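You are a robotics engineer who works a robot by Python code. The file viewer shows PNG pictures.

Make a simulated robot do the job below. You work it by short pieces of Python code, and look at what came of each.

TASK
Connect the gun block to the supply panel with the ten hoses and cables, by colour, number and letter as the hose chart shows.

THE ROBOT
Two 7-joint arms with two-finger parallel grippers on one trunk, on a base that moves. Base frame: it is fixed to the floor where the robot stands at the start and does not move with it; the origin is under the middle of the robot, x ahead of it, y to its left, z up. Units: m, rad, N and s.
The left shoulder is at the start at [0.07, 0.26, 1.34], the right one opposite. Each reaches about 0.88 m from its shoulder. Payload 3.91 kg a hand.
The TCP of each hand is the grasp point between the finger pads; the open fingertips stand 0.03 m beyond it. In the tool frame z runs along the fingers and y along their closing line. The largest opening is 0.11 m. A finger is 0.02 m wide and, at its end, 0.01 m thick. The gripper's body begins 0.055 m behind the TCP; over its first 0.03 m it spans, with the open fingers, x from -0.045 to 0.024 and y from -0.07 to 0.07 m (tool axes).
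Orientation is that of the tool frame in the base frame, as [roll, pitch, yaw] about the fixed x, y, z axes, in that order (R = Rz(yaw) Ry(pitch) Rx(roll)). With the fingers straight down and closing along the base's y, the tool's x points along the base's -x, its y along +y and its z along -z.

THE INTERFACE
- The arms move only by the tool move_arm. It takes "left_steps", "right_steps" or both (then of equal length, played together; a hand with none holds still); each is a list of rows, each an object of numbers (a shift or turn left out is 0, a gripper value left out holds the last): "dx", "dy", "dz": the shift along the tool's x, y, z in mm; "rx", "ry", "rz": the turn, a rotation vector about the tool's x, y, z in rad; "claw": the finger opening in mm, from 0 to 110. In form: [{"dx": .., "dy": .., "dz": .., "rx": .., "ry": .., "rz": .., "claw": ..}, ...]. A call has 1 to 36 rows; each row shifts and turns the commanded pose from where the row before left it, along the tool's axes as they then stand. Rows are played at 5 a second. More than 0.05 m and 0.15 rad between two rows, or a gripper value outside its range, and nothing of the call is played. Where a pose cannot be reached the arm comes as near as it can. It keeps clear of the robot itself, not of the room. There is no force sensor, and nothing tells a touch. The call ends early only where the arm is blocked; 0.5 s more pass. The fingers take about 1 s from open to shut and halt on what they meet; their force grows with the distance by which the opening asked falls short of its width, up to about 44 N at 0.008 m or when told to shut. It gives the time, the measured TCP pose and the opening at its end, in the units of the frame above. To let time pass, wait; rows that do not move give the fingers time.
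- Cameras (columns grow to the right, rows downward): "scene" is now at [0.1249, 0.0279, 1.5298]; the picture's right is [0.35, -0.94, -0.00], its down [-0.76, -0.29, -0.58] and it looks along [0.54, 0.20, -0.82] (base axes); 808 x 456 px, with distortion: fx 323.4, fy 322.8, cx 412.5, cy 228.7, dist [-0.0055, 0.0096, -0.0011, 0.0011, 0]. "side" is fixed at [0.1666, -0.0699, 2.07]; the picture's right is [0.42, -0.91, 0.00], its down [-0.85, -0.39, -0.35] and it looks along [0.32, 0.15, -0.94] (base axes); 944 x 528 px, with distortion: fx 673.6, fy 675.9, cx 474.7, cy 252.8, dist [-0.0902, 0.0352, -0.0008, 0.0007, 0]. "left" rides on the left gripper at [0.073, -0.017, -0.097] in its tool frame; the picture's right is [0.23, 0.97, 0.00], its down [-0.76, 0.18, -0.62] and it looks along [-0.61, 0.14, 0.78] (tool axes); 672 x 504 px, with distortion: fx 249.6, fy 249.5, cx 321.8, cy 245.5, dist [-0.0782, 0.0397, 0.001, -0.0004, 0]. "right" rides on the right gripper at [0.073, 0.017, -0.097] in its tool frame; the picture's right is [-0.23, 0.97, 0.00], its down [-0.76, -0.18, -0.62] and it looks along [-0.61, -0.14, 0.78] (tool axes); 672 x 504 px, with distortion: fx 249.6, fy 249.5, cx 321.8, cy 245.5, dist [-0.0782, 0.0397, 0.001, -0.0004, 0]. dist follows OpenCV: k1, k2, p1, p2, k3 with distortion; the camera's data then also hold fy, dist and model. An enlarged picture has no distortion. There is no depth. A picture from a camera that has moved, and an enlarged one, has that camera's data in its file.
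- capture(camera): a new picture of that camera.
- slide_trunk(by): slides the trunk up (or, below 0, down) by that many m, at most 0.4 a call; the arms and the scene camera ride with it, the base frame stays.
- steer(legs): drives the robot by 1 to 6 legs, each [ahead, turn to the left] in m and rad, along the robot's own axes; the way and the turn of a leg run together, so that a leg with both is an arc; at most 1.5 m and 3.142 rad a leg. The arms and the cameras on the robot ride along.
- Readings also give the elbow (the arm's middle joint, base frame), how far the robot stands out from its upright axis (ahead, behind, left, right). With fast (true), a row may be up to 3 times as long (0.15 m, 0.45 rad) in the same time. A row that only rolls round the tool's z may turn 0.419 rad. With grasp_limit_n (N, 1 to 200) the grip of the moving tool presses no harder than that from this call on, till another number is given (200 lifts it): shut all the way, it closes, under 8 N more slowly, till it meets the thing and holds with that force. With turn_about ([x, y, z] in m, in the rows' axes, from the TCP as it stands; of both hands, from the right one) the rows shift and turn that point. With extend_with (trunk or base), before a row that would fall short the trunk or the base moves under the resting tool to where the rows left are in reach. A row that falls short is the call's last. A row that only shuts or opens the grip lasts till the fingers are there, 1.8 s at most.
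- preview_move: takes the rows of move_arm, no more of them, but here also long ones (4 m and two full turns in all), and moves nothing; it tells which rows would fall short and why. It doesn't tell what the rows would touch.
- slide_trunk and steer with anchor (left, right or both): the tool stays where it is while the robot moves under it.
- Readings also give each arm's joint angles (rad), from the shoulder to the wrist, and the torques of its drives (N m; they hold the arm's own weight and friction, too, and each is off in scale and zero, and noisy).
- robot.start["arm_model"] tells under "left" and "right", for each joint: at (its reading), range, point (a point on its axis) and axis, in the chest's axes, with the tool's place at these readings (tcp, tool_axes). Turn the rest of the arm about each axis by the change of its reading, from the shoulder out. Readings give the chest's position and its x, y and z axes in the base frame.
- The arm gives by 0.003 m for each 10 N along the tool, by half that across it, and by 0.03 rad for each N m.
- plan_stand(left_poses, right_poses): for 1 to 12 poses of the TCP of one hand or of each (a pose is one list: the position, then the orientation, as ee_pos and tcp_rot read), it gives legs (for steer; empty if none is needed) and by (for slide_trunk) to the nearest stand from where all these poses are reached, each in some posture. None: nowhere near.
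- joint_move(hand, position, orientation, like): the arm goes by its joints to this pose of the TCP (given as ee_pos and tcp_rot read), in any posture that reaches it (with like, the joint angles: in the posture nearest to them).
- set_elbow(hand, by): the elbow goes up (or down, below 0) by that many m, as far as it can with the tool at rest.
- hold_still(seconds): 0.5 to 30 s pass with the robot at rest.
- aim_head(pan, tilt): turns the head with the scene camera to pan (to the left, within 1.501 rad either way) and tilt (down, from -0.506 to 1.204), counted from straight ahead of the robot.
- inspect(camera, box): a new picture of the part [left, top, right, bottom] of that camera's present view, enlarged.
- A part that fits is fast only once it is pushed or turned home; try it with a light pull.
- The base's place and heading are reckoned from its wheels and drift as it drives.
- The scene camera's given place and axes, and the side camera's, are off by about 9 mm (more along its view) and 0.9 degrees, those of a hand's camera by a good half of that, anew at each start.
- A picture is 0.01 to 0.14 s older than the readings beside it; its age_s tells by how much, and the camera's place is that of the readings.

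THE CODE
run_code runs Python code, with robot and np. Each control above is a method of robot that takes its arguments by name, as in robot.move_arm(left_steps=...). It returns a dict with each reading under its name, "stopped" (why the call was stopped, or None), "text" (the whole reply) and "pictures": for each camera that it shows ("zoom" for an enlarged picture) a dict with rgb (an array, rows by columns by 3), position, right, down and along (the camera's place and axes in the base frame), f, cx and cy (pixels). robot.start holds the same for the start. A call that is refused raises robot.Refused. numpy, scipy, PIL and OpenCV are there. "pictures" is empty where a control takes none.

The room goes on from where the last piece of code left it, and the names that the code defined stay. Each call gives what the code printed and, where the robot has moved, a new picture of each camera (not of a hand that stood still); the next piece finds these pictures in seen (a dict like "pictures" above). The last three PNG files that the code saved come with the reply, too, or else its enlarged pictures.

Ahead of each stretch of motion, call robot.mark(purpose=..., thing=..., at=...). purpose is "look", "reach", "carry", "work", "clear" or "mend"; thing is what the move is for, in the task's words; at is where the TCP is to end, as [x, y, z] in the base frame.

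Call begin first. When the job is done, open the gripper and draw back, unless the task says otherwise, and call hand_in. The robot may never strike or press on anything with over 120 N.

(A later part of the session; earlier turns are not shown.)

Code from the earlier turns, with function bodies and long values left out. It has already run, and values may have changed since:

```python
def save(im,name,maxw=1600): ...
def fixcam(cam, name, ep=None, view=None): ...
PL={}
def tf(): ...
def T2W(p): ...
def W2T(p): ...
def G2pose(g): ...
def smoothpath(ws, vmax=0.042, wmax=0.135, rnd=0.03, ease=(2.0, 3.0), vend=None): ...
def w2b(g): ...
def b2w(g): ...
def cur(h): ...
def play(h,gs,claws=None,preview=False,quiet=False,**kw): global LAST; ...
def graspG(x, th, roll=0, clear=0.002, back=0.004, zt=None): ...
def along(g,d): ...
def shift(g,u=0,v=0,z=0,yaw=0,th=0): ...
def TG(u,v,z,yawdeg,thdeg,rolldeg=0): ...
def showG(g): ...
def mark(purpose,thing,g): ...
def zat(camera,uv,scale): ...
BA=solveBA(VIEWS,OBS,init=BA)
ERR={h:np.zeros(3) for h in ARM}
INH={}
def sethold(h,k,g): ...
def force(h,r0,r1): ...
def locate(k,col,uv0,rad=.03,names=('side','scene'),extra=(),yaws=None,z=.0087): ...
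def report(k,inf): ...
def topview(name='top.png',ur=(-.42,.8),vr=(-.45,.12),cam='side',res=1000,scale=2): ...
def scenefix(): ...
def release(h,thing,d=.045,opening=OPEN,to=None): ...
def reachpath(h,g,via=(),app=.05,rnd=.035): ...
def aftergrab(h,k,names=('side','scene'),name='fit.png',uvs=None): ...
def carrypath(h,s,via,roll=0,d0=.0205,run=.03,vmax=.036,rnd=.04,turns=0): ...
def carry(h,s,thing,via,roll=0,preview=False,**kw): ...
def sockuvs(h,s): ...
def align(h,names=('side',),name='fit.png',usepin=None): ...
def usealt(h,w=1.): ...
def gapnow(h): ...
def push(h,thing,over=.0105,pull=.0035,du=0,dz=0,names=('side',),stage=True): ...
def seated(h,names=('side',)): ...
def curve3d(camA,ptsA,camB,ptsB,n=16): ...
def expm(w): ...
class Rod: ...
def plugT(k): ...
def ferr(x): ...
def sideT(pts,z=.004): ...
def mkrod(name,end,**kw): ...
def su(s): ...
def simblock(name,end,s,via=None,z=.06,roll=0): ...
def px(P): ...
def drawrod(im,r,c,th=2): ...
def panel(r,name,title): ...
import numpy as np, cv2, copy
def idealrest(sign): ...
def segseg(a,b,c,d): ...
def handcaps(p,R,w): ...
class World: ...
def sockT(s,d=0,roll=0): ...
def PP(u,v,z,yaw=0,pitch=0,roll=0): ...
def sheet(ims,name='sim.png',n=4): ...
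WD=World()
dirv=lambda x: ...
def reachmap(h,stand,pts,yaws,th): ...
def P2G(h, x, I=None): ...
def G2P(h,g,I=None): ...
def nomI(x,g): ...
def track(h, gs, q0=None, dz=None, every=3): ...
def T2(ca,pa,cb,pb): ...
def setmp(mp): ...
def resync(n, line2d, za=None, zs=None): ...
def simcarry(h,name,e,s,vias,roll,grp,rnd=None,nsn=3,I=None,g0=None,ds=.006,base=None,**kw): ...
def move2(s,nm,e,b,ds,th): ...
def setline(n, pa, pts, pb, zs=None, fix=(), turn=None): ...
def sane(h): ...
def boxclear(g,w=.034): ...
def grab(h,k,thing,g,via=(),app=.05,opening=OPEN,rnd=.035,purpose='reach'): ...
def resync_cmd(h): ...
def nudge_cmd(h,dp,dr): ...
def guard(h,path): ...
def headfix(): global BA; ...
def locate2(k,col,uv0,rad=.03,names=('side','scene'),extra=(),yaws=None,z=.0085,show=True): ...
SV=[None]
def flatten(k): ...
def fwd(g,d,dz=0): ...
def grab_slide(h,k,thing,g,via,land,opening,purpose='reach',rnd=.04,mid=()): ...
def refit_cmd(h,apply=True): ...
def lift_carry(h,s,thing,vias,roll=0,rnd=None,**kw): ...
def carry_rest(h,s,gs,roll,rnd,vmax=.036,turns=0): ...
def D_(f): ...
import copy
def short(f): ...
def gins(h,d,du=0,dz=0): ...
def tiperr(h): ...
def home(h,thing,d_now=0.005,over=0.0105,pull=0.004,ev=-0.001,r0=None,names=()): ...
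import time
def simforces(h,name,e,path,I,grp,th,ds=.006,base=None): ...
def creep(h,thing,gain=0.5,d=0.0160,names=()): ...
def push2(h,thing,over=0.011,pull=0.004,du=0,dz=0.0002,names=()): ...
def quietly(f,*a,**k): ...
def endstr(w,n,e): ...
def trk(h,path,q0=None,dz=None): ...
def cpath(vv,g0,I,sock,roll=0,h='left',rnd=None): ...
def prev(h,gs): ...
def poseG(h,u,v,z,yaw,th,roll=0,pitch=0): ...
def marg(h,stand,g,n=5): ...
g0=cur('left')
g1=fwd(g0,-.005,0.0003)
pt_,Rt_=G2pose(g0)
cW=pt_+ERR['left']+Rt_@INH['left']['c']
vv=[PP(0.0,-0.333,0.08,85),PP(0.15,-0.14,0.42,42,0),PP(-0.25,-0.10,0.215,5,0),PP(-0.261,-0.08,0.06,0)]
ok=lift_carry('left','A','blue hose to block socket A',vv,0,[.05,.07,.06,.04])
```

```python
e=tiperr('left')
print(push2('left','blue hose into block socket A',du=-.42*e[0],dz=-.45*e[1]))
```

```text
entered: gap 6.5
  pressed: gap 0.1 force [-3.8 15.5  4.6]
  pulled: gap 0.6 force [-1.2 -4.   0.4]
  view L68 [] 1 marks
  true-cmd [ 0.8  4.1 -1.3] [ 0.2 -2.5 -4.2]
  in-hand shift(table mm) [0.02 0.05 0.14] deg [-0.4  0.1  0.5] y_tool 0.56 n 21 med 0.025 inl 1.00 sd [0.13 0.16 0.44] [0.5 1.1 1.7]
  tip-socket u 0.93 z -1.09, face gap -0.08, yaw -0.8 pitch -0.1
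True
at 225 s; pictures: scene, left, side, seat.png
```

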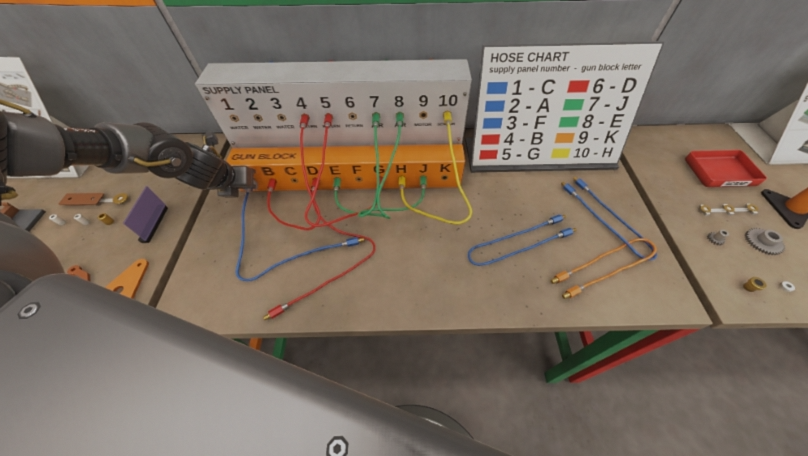

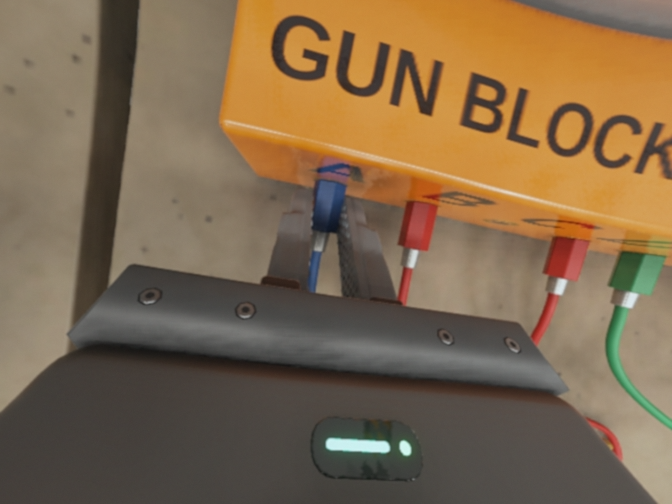

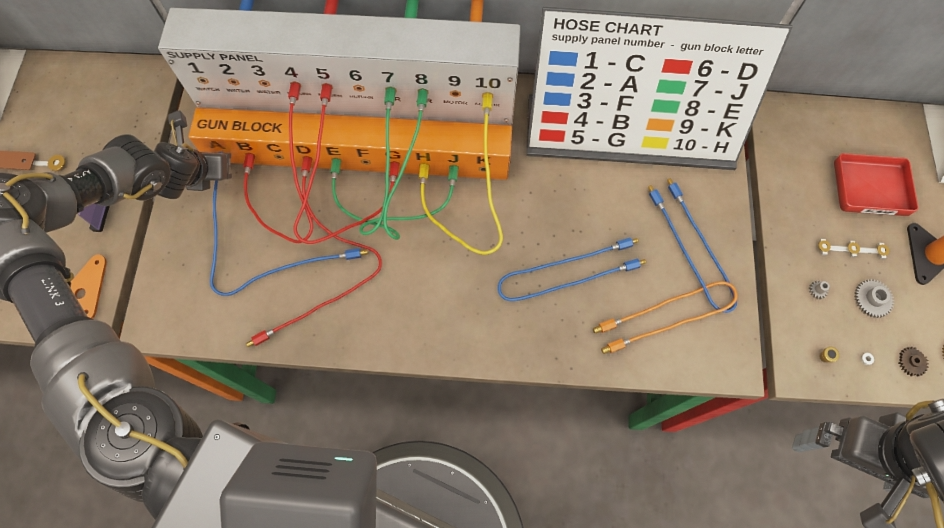

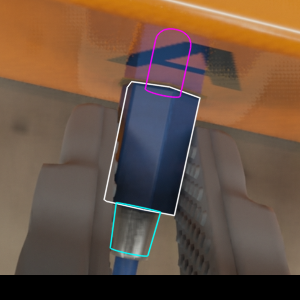

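```python
ims=locate2('B1b','blue',(0.03,-0.178),0.025)
z=zat('side',(345,235),4.5); save(z['rgb'],'z1.png')
z=zat('scene',(345,225),4.5); save(z['rgb'],'z2.png')
```

```text
scores [1.57, 1.57]
  B1b [  22.8 -180.     7.9] [-78.    3.3   0.5] n 369 med 0.055 inl 0.91 sd [0.05 0.05 0.12]
at 225 s; pictures: loc.png, z1.png, z2.png
```

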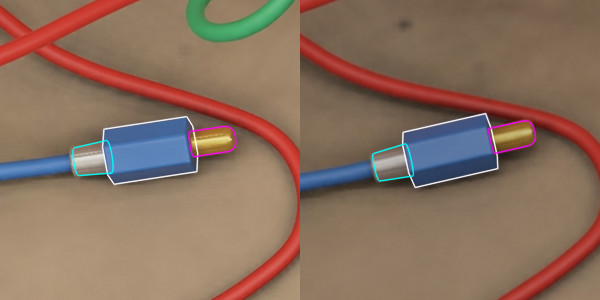

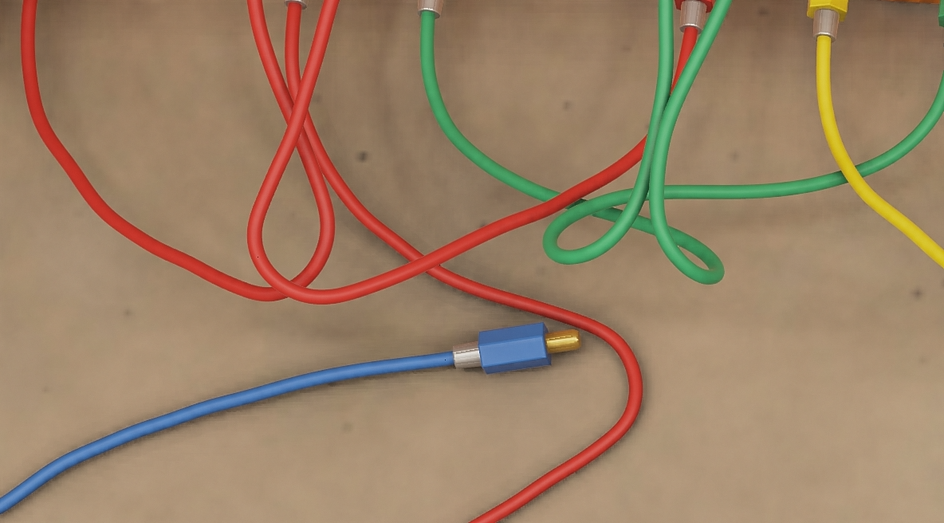

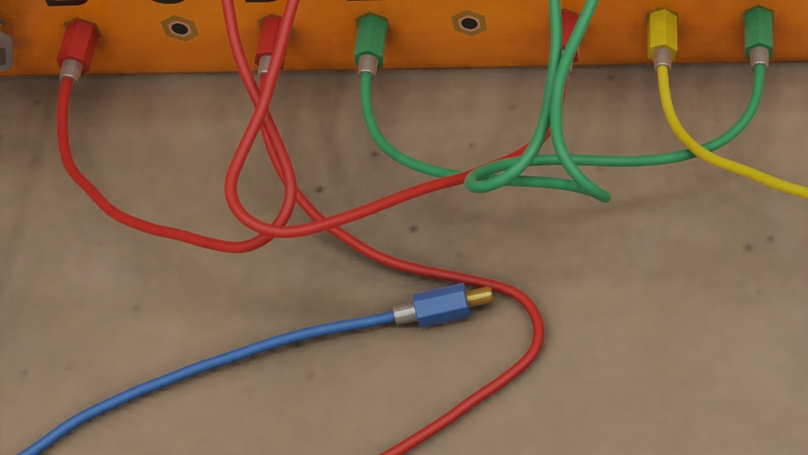

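```python
print(short(curve3d)); print(short(T2)); print(short(handcaps))
ca=fixcam(zat('side',(345,235),4.5),'side'); cb=fixcam(zat('scene',(345,225),4.5),'scene',view=SV[0])
A5=[(332,0),(300,120),(262,200),(255,245),(275,282),(330,297),(420,265),(500,225),(570,195),(640,150)]
B5=[(290,0),(262,110),(238,165),(232,195),(250,222),(290,231),(360,212),(420,192),(470,178),(525,150)]
try:
    c=curve3d(ca,A5,cb,B5,n=12); print(np.round(np.array(c)*1000))
except Exception as e: print(e)
```

```text
#<code object dense at 0x7fb4dafce550, file "code30", line 4> MAKE_FUNCTION: =>dense 
 dense ptsA, n call2 =>ldA, dense ptsB #300 call2 =>ldB, B GET_ITER: LOAD_FAST_AND_CLEAR:b list0 GET_ITER: <L1> FOR_ITER:to L2 =>b ray camB, b call2 LIST_APPEND: JUMP_BACKWARD:to L1 <L2> END_FOR: ; =>rb =>b np .zeros n #300 tup2 call1 =>C_ np .zeros n #300 #3 tup3 call1 =>Pp 
 enumerate A call1 GET_ITER: <L3> FOR_ITER:to L6 UNPACK_SEQUENCE: =>i, a 
 enumerate B call1 GET_ITER: <L4> FOR_ITER:to L5 UNPACK_SEQUENCE: =>j, b 
 tri camA, a tup2 camB, b tup2 list2 call1 UNPACK_SEQUENCE: =>p =>e e #0 [] abs i, n #1 op- op/ j #299 op/ op- call1 #0.004 op* op+ C_, i j tup2 []= p, Pp i, j tup2 []= JUMP_BACKWARD:to L4 
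 <L5> END_FOR: ; JUMP_BACKWARD:to L3 
 <L6> END_FOR: ; 
 np .array range n call1 GET_ITER: LOAD_FAST_AND_CLEAR:i list0 GET_ITER: <L7> FOR_ITER:to L8 =>i W2T Pp, i C_, i [] .argmin call0 tup2 [] call1 LIST_APPEND: JUMP_BACKWARD:to L7 <L8> END_FOR: ; =>i call1 RET ; =>b RERAISE: ; =>i RERAISE:
tri ca, pa tup2 cb, pb tup2 list2 call1 UNPACK_SEQUENCE: =>p, e W2T p call1 #1000.0 op* .round call0 round e #0 [] #1000.0 op* #1 call2 tup2 RET
list0 =>L_ 
 #(-1, 1) GET_ITER: <L1> FOR_ITER:to L4 =>s 
 #(-0.005, 0.005) GET_ITER: <L2> FOR_ITER:to L3 =>ldx, L_ .append x, s w #2 op/ #0.005 op+ op* #0.025 list3 x, s w #2 op/ #0.006 op+ op* #-0.055 list3 #0.005 tup3 call1 ; JUMP_BACKWARD:to L2 <L3> END_FOR: ; JUMP_BACKWARD:to L1 
 <L4> END_FOR: ; 
 #(-0.018, 0.01) GET_ITER: <L5> FOR_ITER:to L8 =>x 
 #(-0.069, -0.095) GET_ITER: <L6> FOR_ITER:to L7 =>ldz, L_ .append x #-0.043 z list3 x #0.043 z list3 #0.014 tup3 call1 ; JUMP_BACKWARD:to L6 <L7> END_FOR: ; JUMP_BACKWARD:to L5 
 <L8> END_FOR: ; 
 L_ list0 #(-0.033, -0.01, -0.07) LIST_EXTEND: list0 #(-0.033, -0.01, -0.11) LIST_EXTEND: #0.016 tup3 list0 #(0, 0, -0.12) LIST_EXTEND: list0 #(0, 0, -0.2) LIST_EXTEND: #0.042 tup3 list0 #(0.083, -0.017, -0.11) LIST_EXTEND: list0 #(0.084, -0.017, -0.111) LIST_EXTEND: #0.02 tup3 list0 #(0.08, -0.017, -0.115) LIST_EXTEND: list0 #(0.035, 0, -0.13) LIST_EXTEND: #0.008 tup3 list4 op+= =>L_ 
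 np .array L_ GET_ITER: LOAD_FAST_AND_CLEAR:a LOAD_FAST_AND_CLEAR:b LOAD_FAST_AND_CLEAR:r list0 GET_ITER: <L9> FOR_ITER:to L10 UNPACK_SEQUENCE: =>a, b =>ldr, p R, a op@ op+ LIST_APPEND: JUMP_BACKWARD:to L9 <L10> END_FOR: ; =>r =>b =>a call1 np .array L_ GET_ITER: LOAD_FAST_AND_CLEAR:a LOAD_FAST_AND_CLEAR:b LOAD_FAST_AND_CLEAR:r list0 GET_ITER: <L11> FOR_ITER:to L12 UNPACK_SEQUENCE: =>a, b =>ldr, p R, b op@ op+ LIST_APPEND: JUMP_BACKWARD:to L11 <L12> END_FOR: ; =>r =>b =>a call1 np .array L_ GET_ITER: LOAD_FAST_AND_CLEAR:a LOAD_FAST_AND_CLEAR:b LOAD_FAST_AND_CLEAR:r list0 GET_ITER: <L13> FOR_ITER:to L14 UNPACK_SEQUENCE: =>a, b =>ldr, r LIST_APPEND: JUMP_BACKWARD:to L13 <L14> END_FOR: ; =>r =>b =>a call1 tup3 RET ; =>r =>b =>a RERAISE: ; =>r =>b =>a RERAISE: ; =>r =>b =>a RERAISE:
[[ -37.  -93.  156.]
 [ -38. -118.  148.]
 [ -51. -134.  126.]
 [ -64. -151.  108.]
 [ -63. -181.  114.]
 [ -48. -199.  109.]
 [ -23. -196.  104.]
 [  -4. -180.   94.]
 [  14. -160.   80.]
 [  33. -140.   65.]
 [  53. -122.   53.]
 [  69.  -96.   38.]]
at 225 s; pictures: 649_zoom.png, 650_zoom.png
```

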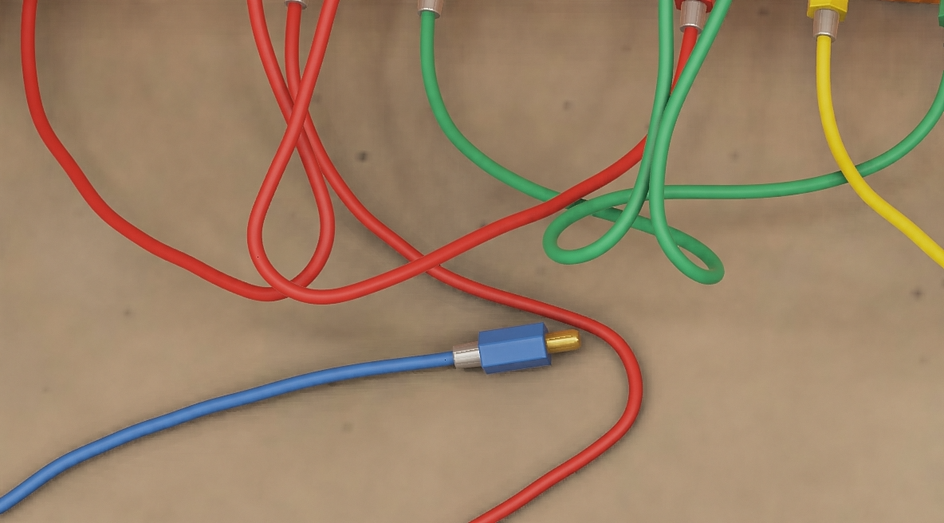

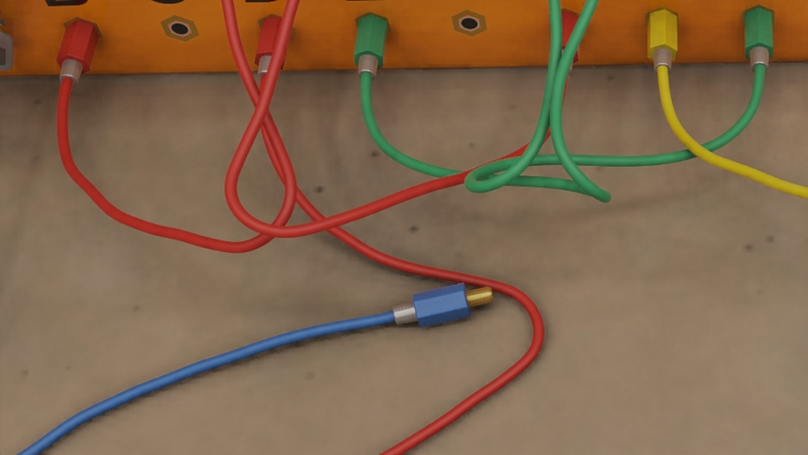

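```python
print(short(World.move2)); print(short(World.settle)); print(short(World.draw)[:1500]); print(short(World.merge)); print(short(World.only))
```

```text
getattr s #'last' #None call3 =>a 
 a POP_JUMP_IF_NOT_NONE:to L1 s .plug nm, e call2 =>lda, a #3 [] #2 np .pi op* np .round b #3 [] a #3 [] op- #2 op/ np .pi op/ call1 op* op+= []= #None s STORE_ATTR:hand 
 <L1> nm, e tup2 s STORE_ATTR:hold max #1 int np .ceil max np .linalg .norm b #None #3 BINARY_SLICE: a #None #3 BINARY_SLICE: op- call1 #0.15 np .linalg .norm b #3 #None BINARY_SLICE: a #3 #None BINARY_SLICE: op- call1 op* call2 ds op/ call1 call1 call2 =>n 
 np .arange #1 n #1 op+ call2 n op/ GET_ITER: <L2> FOR_ITER:to L3 =>t 
 a, b a op- t op* op+ =>ldx, s .setfix nm, e x call3 ; plugR x #3 [] np .pi #2 op/ op+ x #4 [] x #5 [] call3 gripR #0 th call2 op@ =>ldR, s .step handcaps x #None #3 BINARY_SLICE: R np .array list0 #(-0.002, 0, 0.028) LIST_EXTEND: call1 op@ op- R #0.0175 call3 call1 ; JUMP_BACKWARD:to L2 
 <L3> END_FOR: ; 
 b, s STORE_ATTR:last RETURN_CONST:None
range n call1 GET_ITER: <L1> FOR_ITER:to L2 =>ld_, s .step s .hand call1 ; JUMP_BACKWARD:to L1 <L2> END_FOR: ; RETURN_CONST:None
np .full #(340, 500, 3) #(95, 80, 65) np .uint8 call3 =>im #<code object <lambda> at 0x7fb4daaf23d0, file "<string>", line 129> MAKE_FUNCTION: =>top #<code object <lambda> at 0x7fb4daaf2500, file "<string>", line 129> MAKE_FUNCTION: =>fr 
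 cv2 .rectangle im #(56, 0) #(304, 40) #(200, 120, 20) #-1 call5 ; cv2 .line im #(0, 201) #(500, 201) #(0, 0, 0) #1 call5 ; cv2 .line im #(0, 336) #(500, 336) #(0, 0, 0) #1 call5 ; cv2 .rectangle im #(320, 0) #(492, 16) #(200, 200, 200) #-1 call5 ; 
 s .pts s .x s .R call2 #0 [] =>X enumerate s .names call1 GET_ITER: LOAD_FAST_AND_CLEAR:i LOAD_FAST_AND_CLEAR:n LOAD_FAST_AND_CLEAR:k LOAD_FAST_AND_CLEAR:a LOAD_FAST_AND_CLEAR:b LOAD_FAST_AND_CLEAR:r list0 GET_ITER: <L1> FOR_ITER:to L4 UNPACK_SEQUENCE: =>i, n enumerate _cap call1 GET_ITER: GET_ITER: <L2> FOR_ITER:to L3 UNPACK_SEQUENCE: =>k UNPACK_SEQUENCE: =>a, b =>ldr, X i int a call1 tup2 [] X, i int b call1 tup2 [] r COL n #0 [] [] k tup5 LIST_APPEND: JUMP_BACKWARD:to L2 <L3> END_FOR: ; JUMP_BACKWARD:to L1 <L4> END_FOR: ; =>L_ =>b =>a =>k =>n =>i =>r 
 s .hand POP_JUMP_IF_NONE:to L7 L_ zip s .hand CALL_FUNCTION_EX: GET_ITER: LOAD_FAST_AND_CLEAR:a LOAD_FAST_AND_CLEAR:b LOAD_FAST_AND_CLEAR:r list0 GET_ITER: <L5> FOR_ITER:to L6 UNPACK_SEQUENCE: =>a, b =>ldr, a b, r #None #-1 tup5 LIST_APPEND: JUMP_BACKWARD:to L5 <L6> END_FOR: ; =>r =>b =>a op+= =>L_ 
 <L7> top #<code object <lambda> at 0x7fb4daaff870, file "<string>", line 133> MAKE_FUNCTION: tup2 fr #<code object <lambda> at 0x7fb4daaff960, fil
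enumerate w .names call1 GET_ITER: <L1> FOR_ITER:to L4 UNPACK_SEQUENCE: =>i, n 
 s .names .index n call1 =>ldj, w .x i [] w .R i [] w .fn i [] s .x j []= s .R j []= s .fn j []= 
 #(0, 1) GET_ITER: <L2> FOR_ITER:to L3 =>lde, s .fix .pop n, e tup2 #None call2 ; JUMP_BACKWARD:to L2 <L3> END_FOR: ; JUMP_BACKWARD:to L1 
 <L4> END_FOR: ; 
 s .fix .update w .fix call1 ; RETURN_CONST:None
copy .deepcopy s call1 =>ldw, names GET_ITER: LOAD_FAST_AND_CLEAR:n list0 GET_ITER: <L1> FOR_ITER:to L2 =>ldn, s .names .index n call1 LIST_APPEND: JUMP_BACKWARD:to L1 <L2> END_FOR: ; =>ix =>n list names call1 w STORE_ATTR:names s .x ix [] s .R ix [] s .rest ix [] s .fn ix [] tup4 UNPACK_SEQUENCE: w STORE_ATTR:x w STORE_ATTR:R w STORE_ATTR:rest w STORE_ATTR:fn s .fix .items call0 GET_ITER: LOAD_FAST_AND_CLEAR:k LOAD_FAST_AND_CLEAR:v BUILD_MAP: GET_ITER: <L3> FOR_ITER:to L5 UNPACK_SEQUENCE: =>k, v k #0 [] names CONTAINS_OP: ifto L4 JUMP_BACKWARD:to L3 <L4> k, v MAP_ADD: JUMP_BACKWARD:to L3 <L5> END_FOR: ; =>v =>k w STORE_ATTR:fix w RET ; =>n RERAISE: ; =>v =>k RERAISE:
at 225 s; pictures: none, as the robot has not moved
```

```python
def simhand(w,path,width=.027,nsn=2,ds=.006):
    Rt=tf()[1]; ims=[]; fs=[]; w.hold=None; w.last=None; w.hand=None
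    for ch in np.array_split(np.arange(len(path)-1),nsn):
        for i in ch:
            a,b=path[i],path[i+1]; w.maxf=0
            n=max(1,int(np.ceil(max(np.linalg.norm(b[:3]-a[:3]),.15*np.linalg.norm(b[3:]-a[3:]))/ds)))
            for t in np.arange(1,n+1)/n:
                p,R=G2pose(a+(b-a)*t); w.step(handcaps(W2T(p),Rt.T@R,width))
            fs.append(round(float(w.maxf),1))
        ims.append(w.draw())
    print('  hand forces',fs); return ims
x=PL['B1b']['x']; x[2]=BA['g'][8]+.0087; x[4]=0.025
setline('B1',sockT('A'),[(-0.261,-0.08,.032),(-0.258,-0.15,.01),(-0.25,-0.22),(-0.235,-0.265),(-0.21,-0.272),(-0.16,-0.24),(-0.10,-0.21),(-0.04,-0.193,.005)],plugT('B1b'),fix=(0,))
th=36
gG=graspG(x,np.radians(th)); gG=shift(gG,u=.0002,v=-.0008); I=nomI(x,gG); print(showG(gG))
g1=along(cur('left'),-.045)
via=[TG(-0.22,-0.19,0.14,-30,th),TG(-0.06,-0.30,0.085,-74,th),shift(along(gG,-.030),v=-.012,z=.002)]
p=smoothpath([g1]+via+[along(gG,-.016),gG],rnd=[.05,.05,.012,.005],ease=(1.5,4.5))
bad,m,q0=trk('left',[cur('left')]+p); print(bad,m,len(p))
grp=['B1','R1','R2','R3','G1','G2']
w0=WD.only(grp); w0.settle(8); ims=simhand(w0,[g1]+p,nsn=3)
vv=[PP(0.016,-0.195,0.05,-77),PP(-0.02,-0.29,0.09,-70),PP(-0.15,-0.22,0.215,-35),PP(-0.203,-0.06,0.212,-2)]
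w1,im2,path=simcarry('left','B1',1,'2',vv,0,grp,I=I,g0=gG,nsn=4,base=w0)
print(trk('left',path,q0)[:2],prev('left',p+path)[:200])
sheet(ims+im2)
```

```text
(array([   7.6, -184.1,   31.7]), array([-78.,  36.,   0.]))
0 4:0.33 16
  hand forces [0.2, 0.2, 0.2, 0.2, 0.2, 0.2, 0.2, 0.2, 0.2, 0.2, 0.2, 0.2, 0.3, 0.4, 0.5, 0.3]
  B1 fixed | fixed
  R1 fixed | fixed
  R2 fixed | fixed
  R3 fixed | [-144 -361    8] [127   0   0]
  G1 fixed | fixed
  G2 fixed | fixed
  rows 20 max contact 0.29
(0, '4:0.12') every row is in reach
at 225 s; pictures: scene, side, sim.png
```

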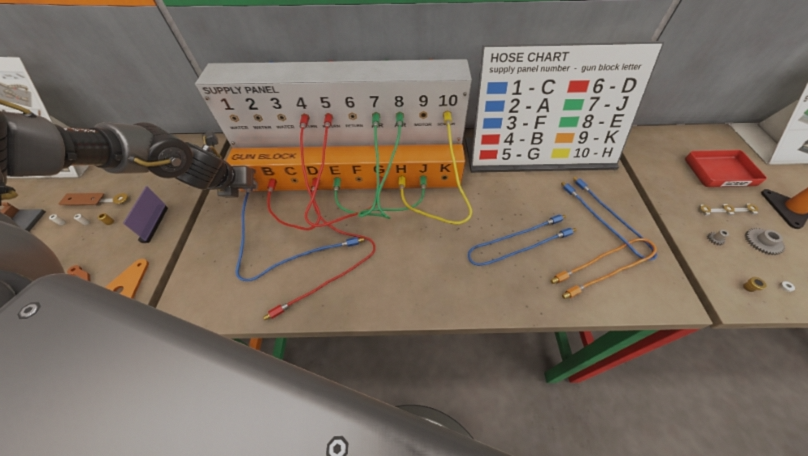

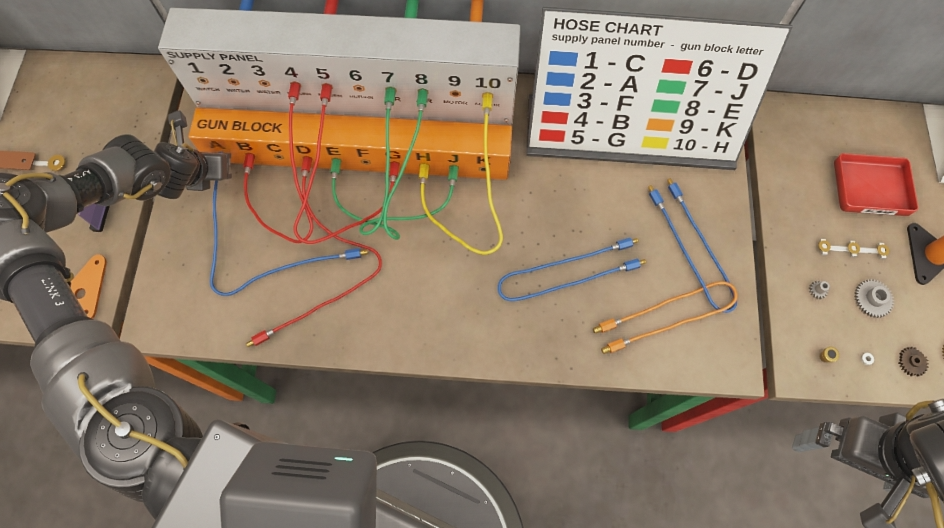

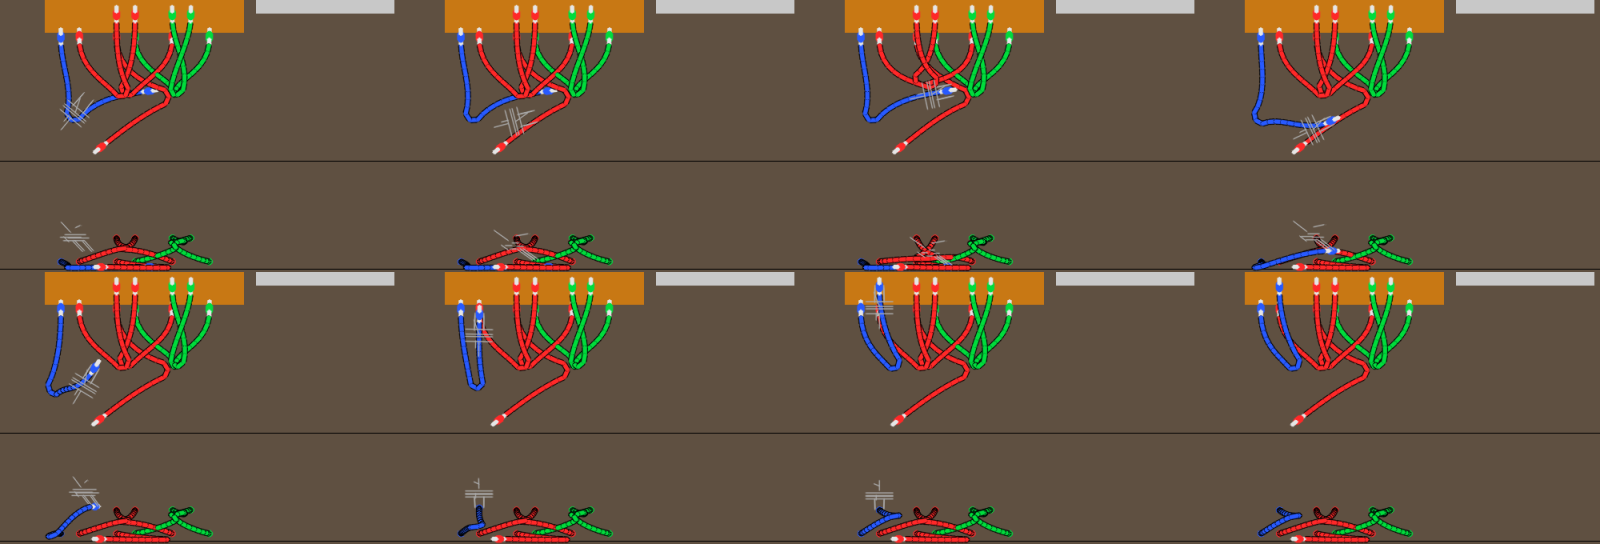

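```python
W2_=copy.deepcopy(WD); W2_.merge(w1)
print(W2_.plug('B2',0),W2_.plug('B2',1),W2_.plug('Y',0),W2_.plug('Y',1))
# finish yellow in the model
xY=np.r_[T2W(WD.plug('Y',1)[:3]),BA['g'][2]+WD.plug('Y',1)[3],0,0]; gY=graspG(xY,np.radians(42))
wy,_,_=quietly(simcarry,'left','Y',1,'10',[PP(0.368,-0.123,0.078,-52),PP(0.31,-0.10,0.18,-22),PP(0.266,-0.05,0.208,-2)],0,['Y','G2'],I=nomI(xY,gY),g0=gY,nsn=1)
WD.merge(wy.only(['Y'])); W2_.merge(wy.only(['Y']))
x2=PL['B2a']['x'].copy(); x2[2]=BA['g'][8]+.0083; x2[4]=0
g2=graspG(x2,np.radians(42)); I2=nomI(x2,g2)
v2=[PP(0.543,-0.123,0.158,-69),PP(0.30,-0.20,0.30,-25),PP(0.0,-0.19,0.30,-5),PP(-0.14,-0.12,0.22,0),PP(-0.145,-0.08,0.06,0)]
t=time.time()
w2,im3,path2=simcarry('left','B2',0,'C',v2,0,['B2','B1','R1','R2','R3','G1','G2','Y'],I=I2,g0=g2,nsn=7,base=W2_,ds=.008)
sheet(im3); print(time.time()-t)
```

```text
[ 0.542691   -0.12256003  0.00830494 -1.1788758   0.00766168  0.00005525] [ 0.55976653 -0.16469186  0.00830484 -1.20744621  0.00779899 -0.00008464] [ 0.14507646 -0.01403101  0.04200642  0.01698496 -0.00906609  0.20725615] [ 0.39102921 -0.12917372  0.00831035 -1.13061225  0.00560332  0.00861875]
  B2 fixed | [  83 -247    8] [-92  -1   1]
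  B1 fixed | fixed
  R1 fixed | fixed
  R2 fixed | fixed
  R3 fixed | [-151 -363    8] [128   0   0]
  G1 fixed | fixed
  G2 fixed | fixed
  Y fixed | fixed
  rows 34 max contact 0.98
26.015111923217773
at 225 s; pictures: sim.png
```

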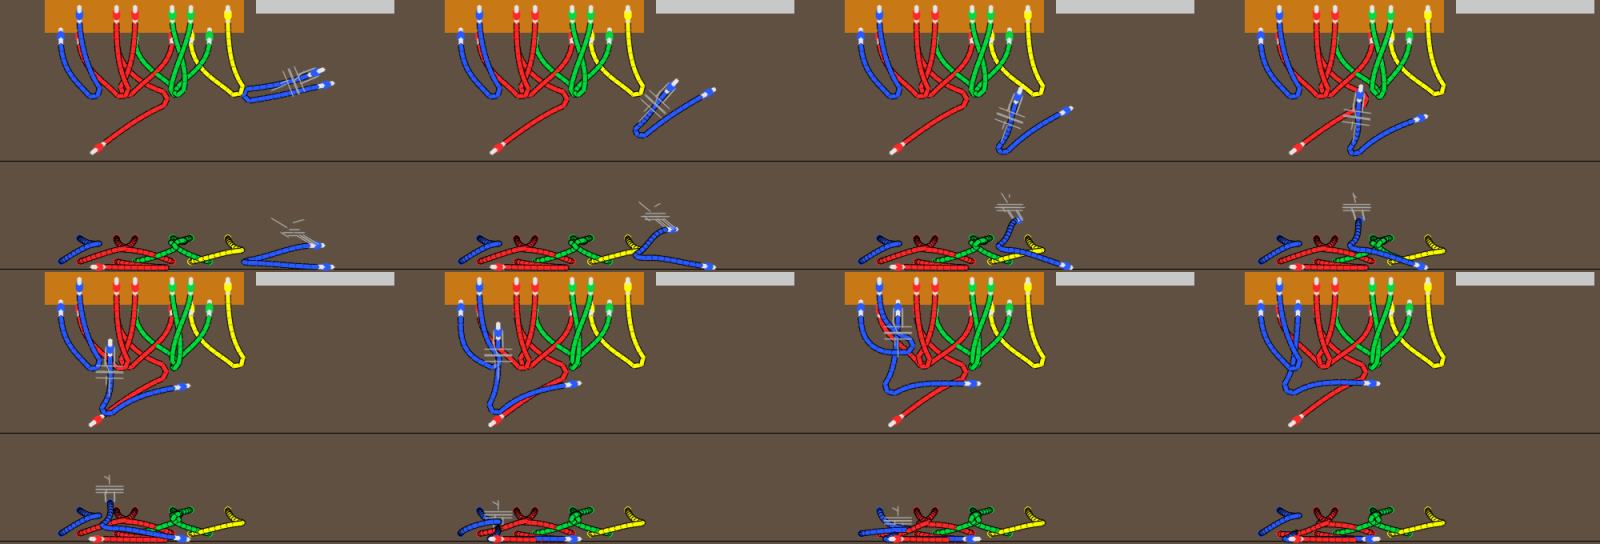

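```python
allims=[]; cand={}
for k,v2 in {'a':[PP(0.543,-0.123,0.158,-69),PP(0.33,-0.24,0.22,-40),PP(0.0,-0.25,0.22,-30),PP(-0.15,-0.17,0.19,-8),PP(-0.15,-0.08,0.065,0)],
             'b':[PP(0.543,-0.123,0.158,-69),PP(0.33,-0.22,0.26,-35),PP(0.0,-0.21,0.26,-20),PP(-0.16,-0.14,0.21,-5),PP(-0.15,-0.08,0.065,0)]}.items():
    w2,im3,path2=quietly(simcarry,'left','B2',0,'C',v2,-8,['B2','B1','R1','R2','R3','G1','Y'],I=I2,g0=g2,nsn=7,ds=.008); allims+=im3; cand[k]=(v2,w2,path2)
    print(k,endstr(w2,'B2',1),endstr(w2,'B1',1),endstr(w2,'R3',1),'%.1f'%w2.maxf)
sheet(allims)
print(short(refit_cmd)); print(short(resync_cmd)); print(short(w2b)); print(short(b2w)); print(short(cur))
```

```text
a (  72 -295   8) yaw -106 pit  -0 (   2 -181   8) yaw  -80 pit   0 (-141 -360   8) yaw  129 pit   0 3.3
b (  62 -266   8) yaw  -98 pit  -0 (   2 -181   8) yaw  -80 pit   0 (-141 -360   8) yaw  129 pit   0 3.3
MAKE_CELL:c0 MAKE_CELL:dR MAKE_CELL:x 
 list0 =>A list0 =>b tf call0 #1 [] =>Rt CG h [] #None #3 BINARY_SLICE: .copy call0 =>c0 list0 =>ix 
 range LOG0 h [] len LOG call1 call2 GET_ITER: <L1> EXTENDED_ARG: FOR_ITER:to L6 =>i 
 LOG i [] UNPACK_SEQUENCE: =>hh, g =>r 
 hh, h cmpbool(!=) ifnotto L2 JUMP_BACKWARD:to L1 
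 <L2> ix .append i call1 ; W2T b2w g call1 #None #3 BINARY_SLICE: call1 =>t 
 r, h #'_grip_width' op+ [] #0.02 cmpbool(<) ifnotto L5 t #1 [] #-0.047 cmpbool(>) ifnotto L3 t #2 [] #0.12 cmpbool(<) ifto L4 <L3> t #1 [] #0.023 cmpbool(>) ifnotto L5 <L4> JUMP_BACKWARD:to L1 
 <L5> poseof r, h call2 UNPACK_SEQUENCE: =>p, R G2pose g call1 UNPACK_SEQUENCE: =>pc, Rc pc c0 op- =>d np .array #0 d #2 [] d #1 [] neg list3 d #2 [] neg #0 d #0 [] list3 d #1 [] d #0 [] neg #0 list3 list3 call1 =>K 
 A np .c_ np .eye #3 call1 K tup2 [] #0.0011 op/ np .c_ np .zeros #(3, 3) call1 np .eye #3 call1 tup2 [] #0.003 op/ list2 op+= =>ldA, b p, pc op- #0.0011 op/ _log R, Rc .T op@ call1 #0.003 op/ list2 op+= =>b EXTENDED_ARG: JUMP_BACKWARD:to L1 
 <L6> END_FOR: ; 
 len A call1 #2 op// =>n np .linalg .lstsq np .vstack A call1 np .concatenate b call1 #None #('rcond',) callkw3 #0 [] =>x print #'  cmd offset' n x #None #3 BINARY_SLICE: Rt op@ #1000.0 op* .round #1 call1 x #3 #None BINARY_SLICE: Rt op@ #1000.0 op* .round #1 call1 call4 ; 
 Rot .from_rotvec x #3 #None BINARY_SLICE: call1 .as_matrix call0 =>dR 
 c0 dR x tup3 #<code object tr at 0x7fb4daaf29c0, file "code72", line 14> MAKE_FUNCTION: SET_FUNCTION_ATTRIBUTE:closure =>tr 
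 apply ifnotto L9 
 tr CG h [] call1 CG h []= 
 ix GET_ITER: <L7> FOR_ITER:to L8 =>ldi, h tr LOG i [] #1 [] call1 LOG i [] #2 [] tup3 LOG i []= JUMP_BACKWARD:to L7 <L8> END_FOR: ; RETURN_CONST:None 
 <L9> RETURN_CONST:None
robot .capture h #('camera',) callkw1 #'pictures' [] h [] =>cam handpose h LAST cam call3 UNPACK_SEQUENCE: =>p, R pose2G p, R CG h [] #3 [] #('near',) callkw3 CG h []= print showG cur h call1 call1 call1 ; RETURN_CONST:None
EP ifnotto L1 #'e' EP tup2 BA CONTAINS_OP: ifnotto L2 <L1> g RET 
 <L2> BA #'e' EP tup2 [] =>e np .array g float call2 =>g Rot .from_rotvec #0 #0 e #2 [] neg list3 call1 .apply g #None #3 BINARY_SLICE: e #0 [] e #1 [] #0 list3 op- call1 g #None #3 STORE_SLICE: g #3 [] e #2 [] op-= []= g RET
EP ifnotto L1 #'e' EP tup2 BA CONTAINS_OP: ifnotto L2 <L1> np .array g float call2 RET 
 <L2> BA #'e' EP tup2 [] =>e np .array g float call2 =>g Rot .from_rotvec #0 #0 e #2 [] list3 call1 .apply g #None #3 BINARY_SLICE: call1 e #0 [] e #1 [] #0 list3 op+ g #None #3 STORE_SLICE: g #3 [] e #2 [] op+= []= g RET
b2w CG h [] call1 RET
at 225 s; pictures: sim.png
```

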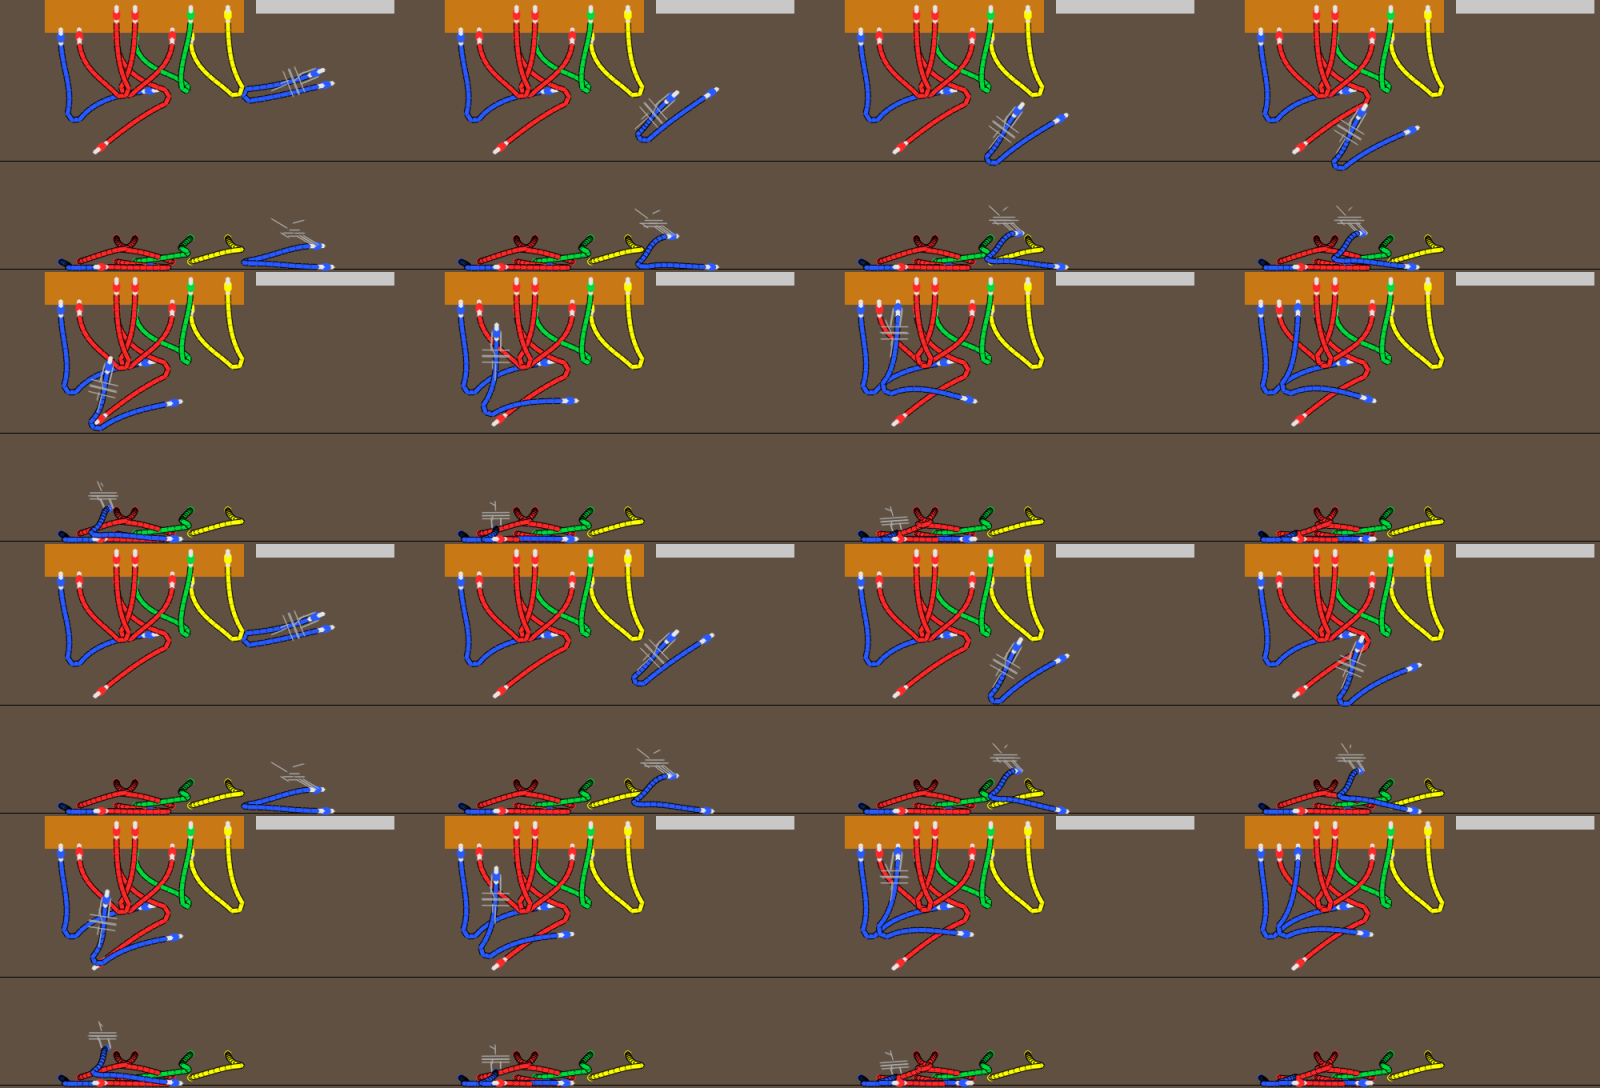

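```python
locate2('B2a','blue',(0.543,-0.123),0.015)
x2=PL['B2a']['x']; x2[2]=BA['g'][8]+.0083; x2[4]=0
for th in (40,43,46):
  for dz in (-.10,-.13):
    g2=graspG(x2,np.radians(th)); I2=nomI(x2,g2)
    pre=shift(along(g2,-.07),z=-dz)
    g1=along(cur('left'),-.045)
    pa=smoothpath([g1,TG(-0.22,-0.13,0.25,-10,36),TG(0.15,-0.16,0.27,-45,th),pre],rnd=.07,ease=(1.5,3))
    b1,m1,q1=trk('left',[cur('left')]+pa)
    pb=smoothpath([shift(pre,z=dz),g2],ease=(1.5,4.5))
    b2,m2,q2=trk('left',pb,q1,dz=dz)
    v2=[PP(0.33,-0.22,0.26,-35),PP(0.0,-0.21,0.26,-20),PP(-0.16,-0.14,0.21,-5),PP(-0.15,-0.08,0.065,0)]
    b3,m3,q3=trk('left',cpath(v2,shift(g2,z=-dz),I2,'C',-8),q2)
    print(th,dz,(b1,m1),(b2,m2),(b3,m3),q2.round(2),len(pa))
```

```text
scores [1.61, 1.57]
  B2a [ 542.5 -122.8    7.4] [-69.    0.6  -0.3] n 310 med 0.044 inl 0.95 sd [0.09 0.04 0.14]
40 -0.1 (0, '4:0.22') (0, '2:0.14') (6, '!3:0.03') [ 1.31 -0.26 -1.71  0.51 -0.62 -0.01 -1.66] 23
40 -0.13 (0, '4:0.22') (0, '2:0.18') (6, '!3:0.03') [ 1.37 -0.22 -1.69  0.62 -0.67 -0.05 -1.6 ] 23
43 -0.1 (0, '4:0.21') (0, '2:0.20') (7, '3:0.03') [ 1.28 -0.2  -1.65  0.62 -0.57 -0.09 -1.69] 23
43 -0.13 (0, '4:0.21') (0, '2:0.23') (7, '!3:0.03') [ 1.34 -0.17 -1.64  0.71 -0.62 -0.12 -1.63] 23
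46 -0.1 (0, '4:0.20') (0, '2:0.25') (8, '!3:0.03') [ 1.25 -0.15 -1.61  0.7  -0.52 -0.14 -1.73] 23
46 -0.13 (0, '4:0.20') (0, '2:0.28') (7, '3:0.03') [ 1.3  -0.12 -1.6   0.79 -0.57 -0.17 -1.67] 23
at 225 s; pictures: loc.png
```

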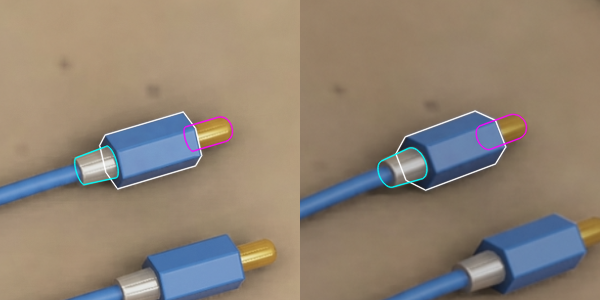

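```python
th=40; g2=graspG(x2,np.radians(th)); I2=nomI(x2,g2)
pre=shift(along(g2,-.07),z=.12)
pa=smoothpath([g1,TG(-0.22,-0.13,0.25,-10,36),TG(0.15,-0.16,0.27,-45,th),pre],rnd=.07,ease=(1.5,3))
q1=trk('left',[cur('left')]+pa)[2]; q2=trk('left',smoothpath([shift(pre,z=-.12),g2],ease=(1.5,4.5)),q1,dz=-.12)[2]
for up in (0,0.08):
  for v in (-0.22,-0.18):
    for z in (0.21,0.26):
      out=[]
      for y1,y2 in ((-20,-5),(-35,-20),(-50,-30)):
        v2=[PP(0.33,v-.01,z,-45),PP(0.0,v,z,y1),PP(-0.16,v+.07,z-.05,y2),PP(-0.15,-0.08,0.065,0)]
        out.append(trk('left',cpath(v2,shift(g2,z=.12+up),I2,'C',-8),q2,dz=up)[:2])
      print(up,v,z,out)
```

```text
0 -0.22 0.21 [(5, '3:0.03'), (4, '4:0.03'), (0, '4:0.04')]
0 -0.22 0.26 [(8, '!3:0.03'), (6, '3:0.03'), (4, '!3:0.03')]
0 -0.18 0.21 [(0, '4:0.05'), (0, '4:0.10'), (0, '4:0.17')]
0 -0.18 0.26 [(2, '3:0.03'), (0, '4:0.05'), (0, '4:0.12')]
0.08 -0.22 0.21 [(0, '4:0.09'), (0, '4:0.12'), (0, '4:0.18')]
0.08 -0.22 0.26 [(4, '!3:0.03'), (0, '4:0.03'), (0, '4:0.09')]
0.08 -0.18 0.21 [(0, '4:0.20'), (0, '2:0.21'), (0, '2:0.21')]
0.08 -0.18 0.26 [(0, '4:0.10'), (0, '4:0.15'), (0, '2:0.21')]
at 225 s; pictures: none, as the robot has not moved
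```

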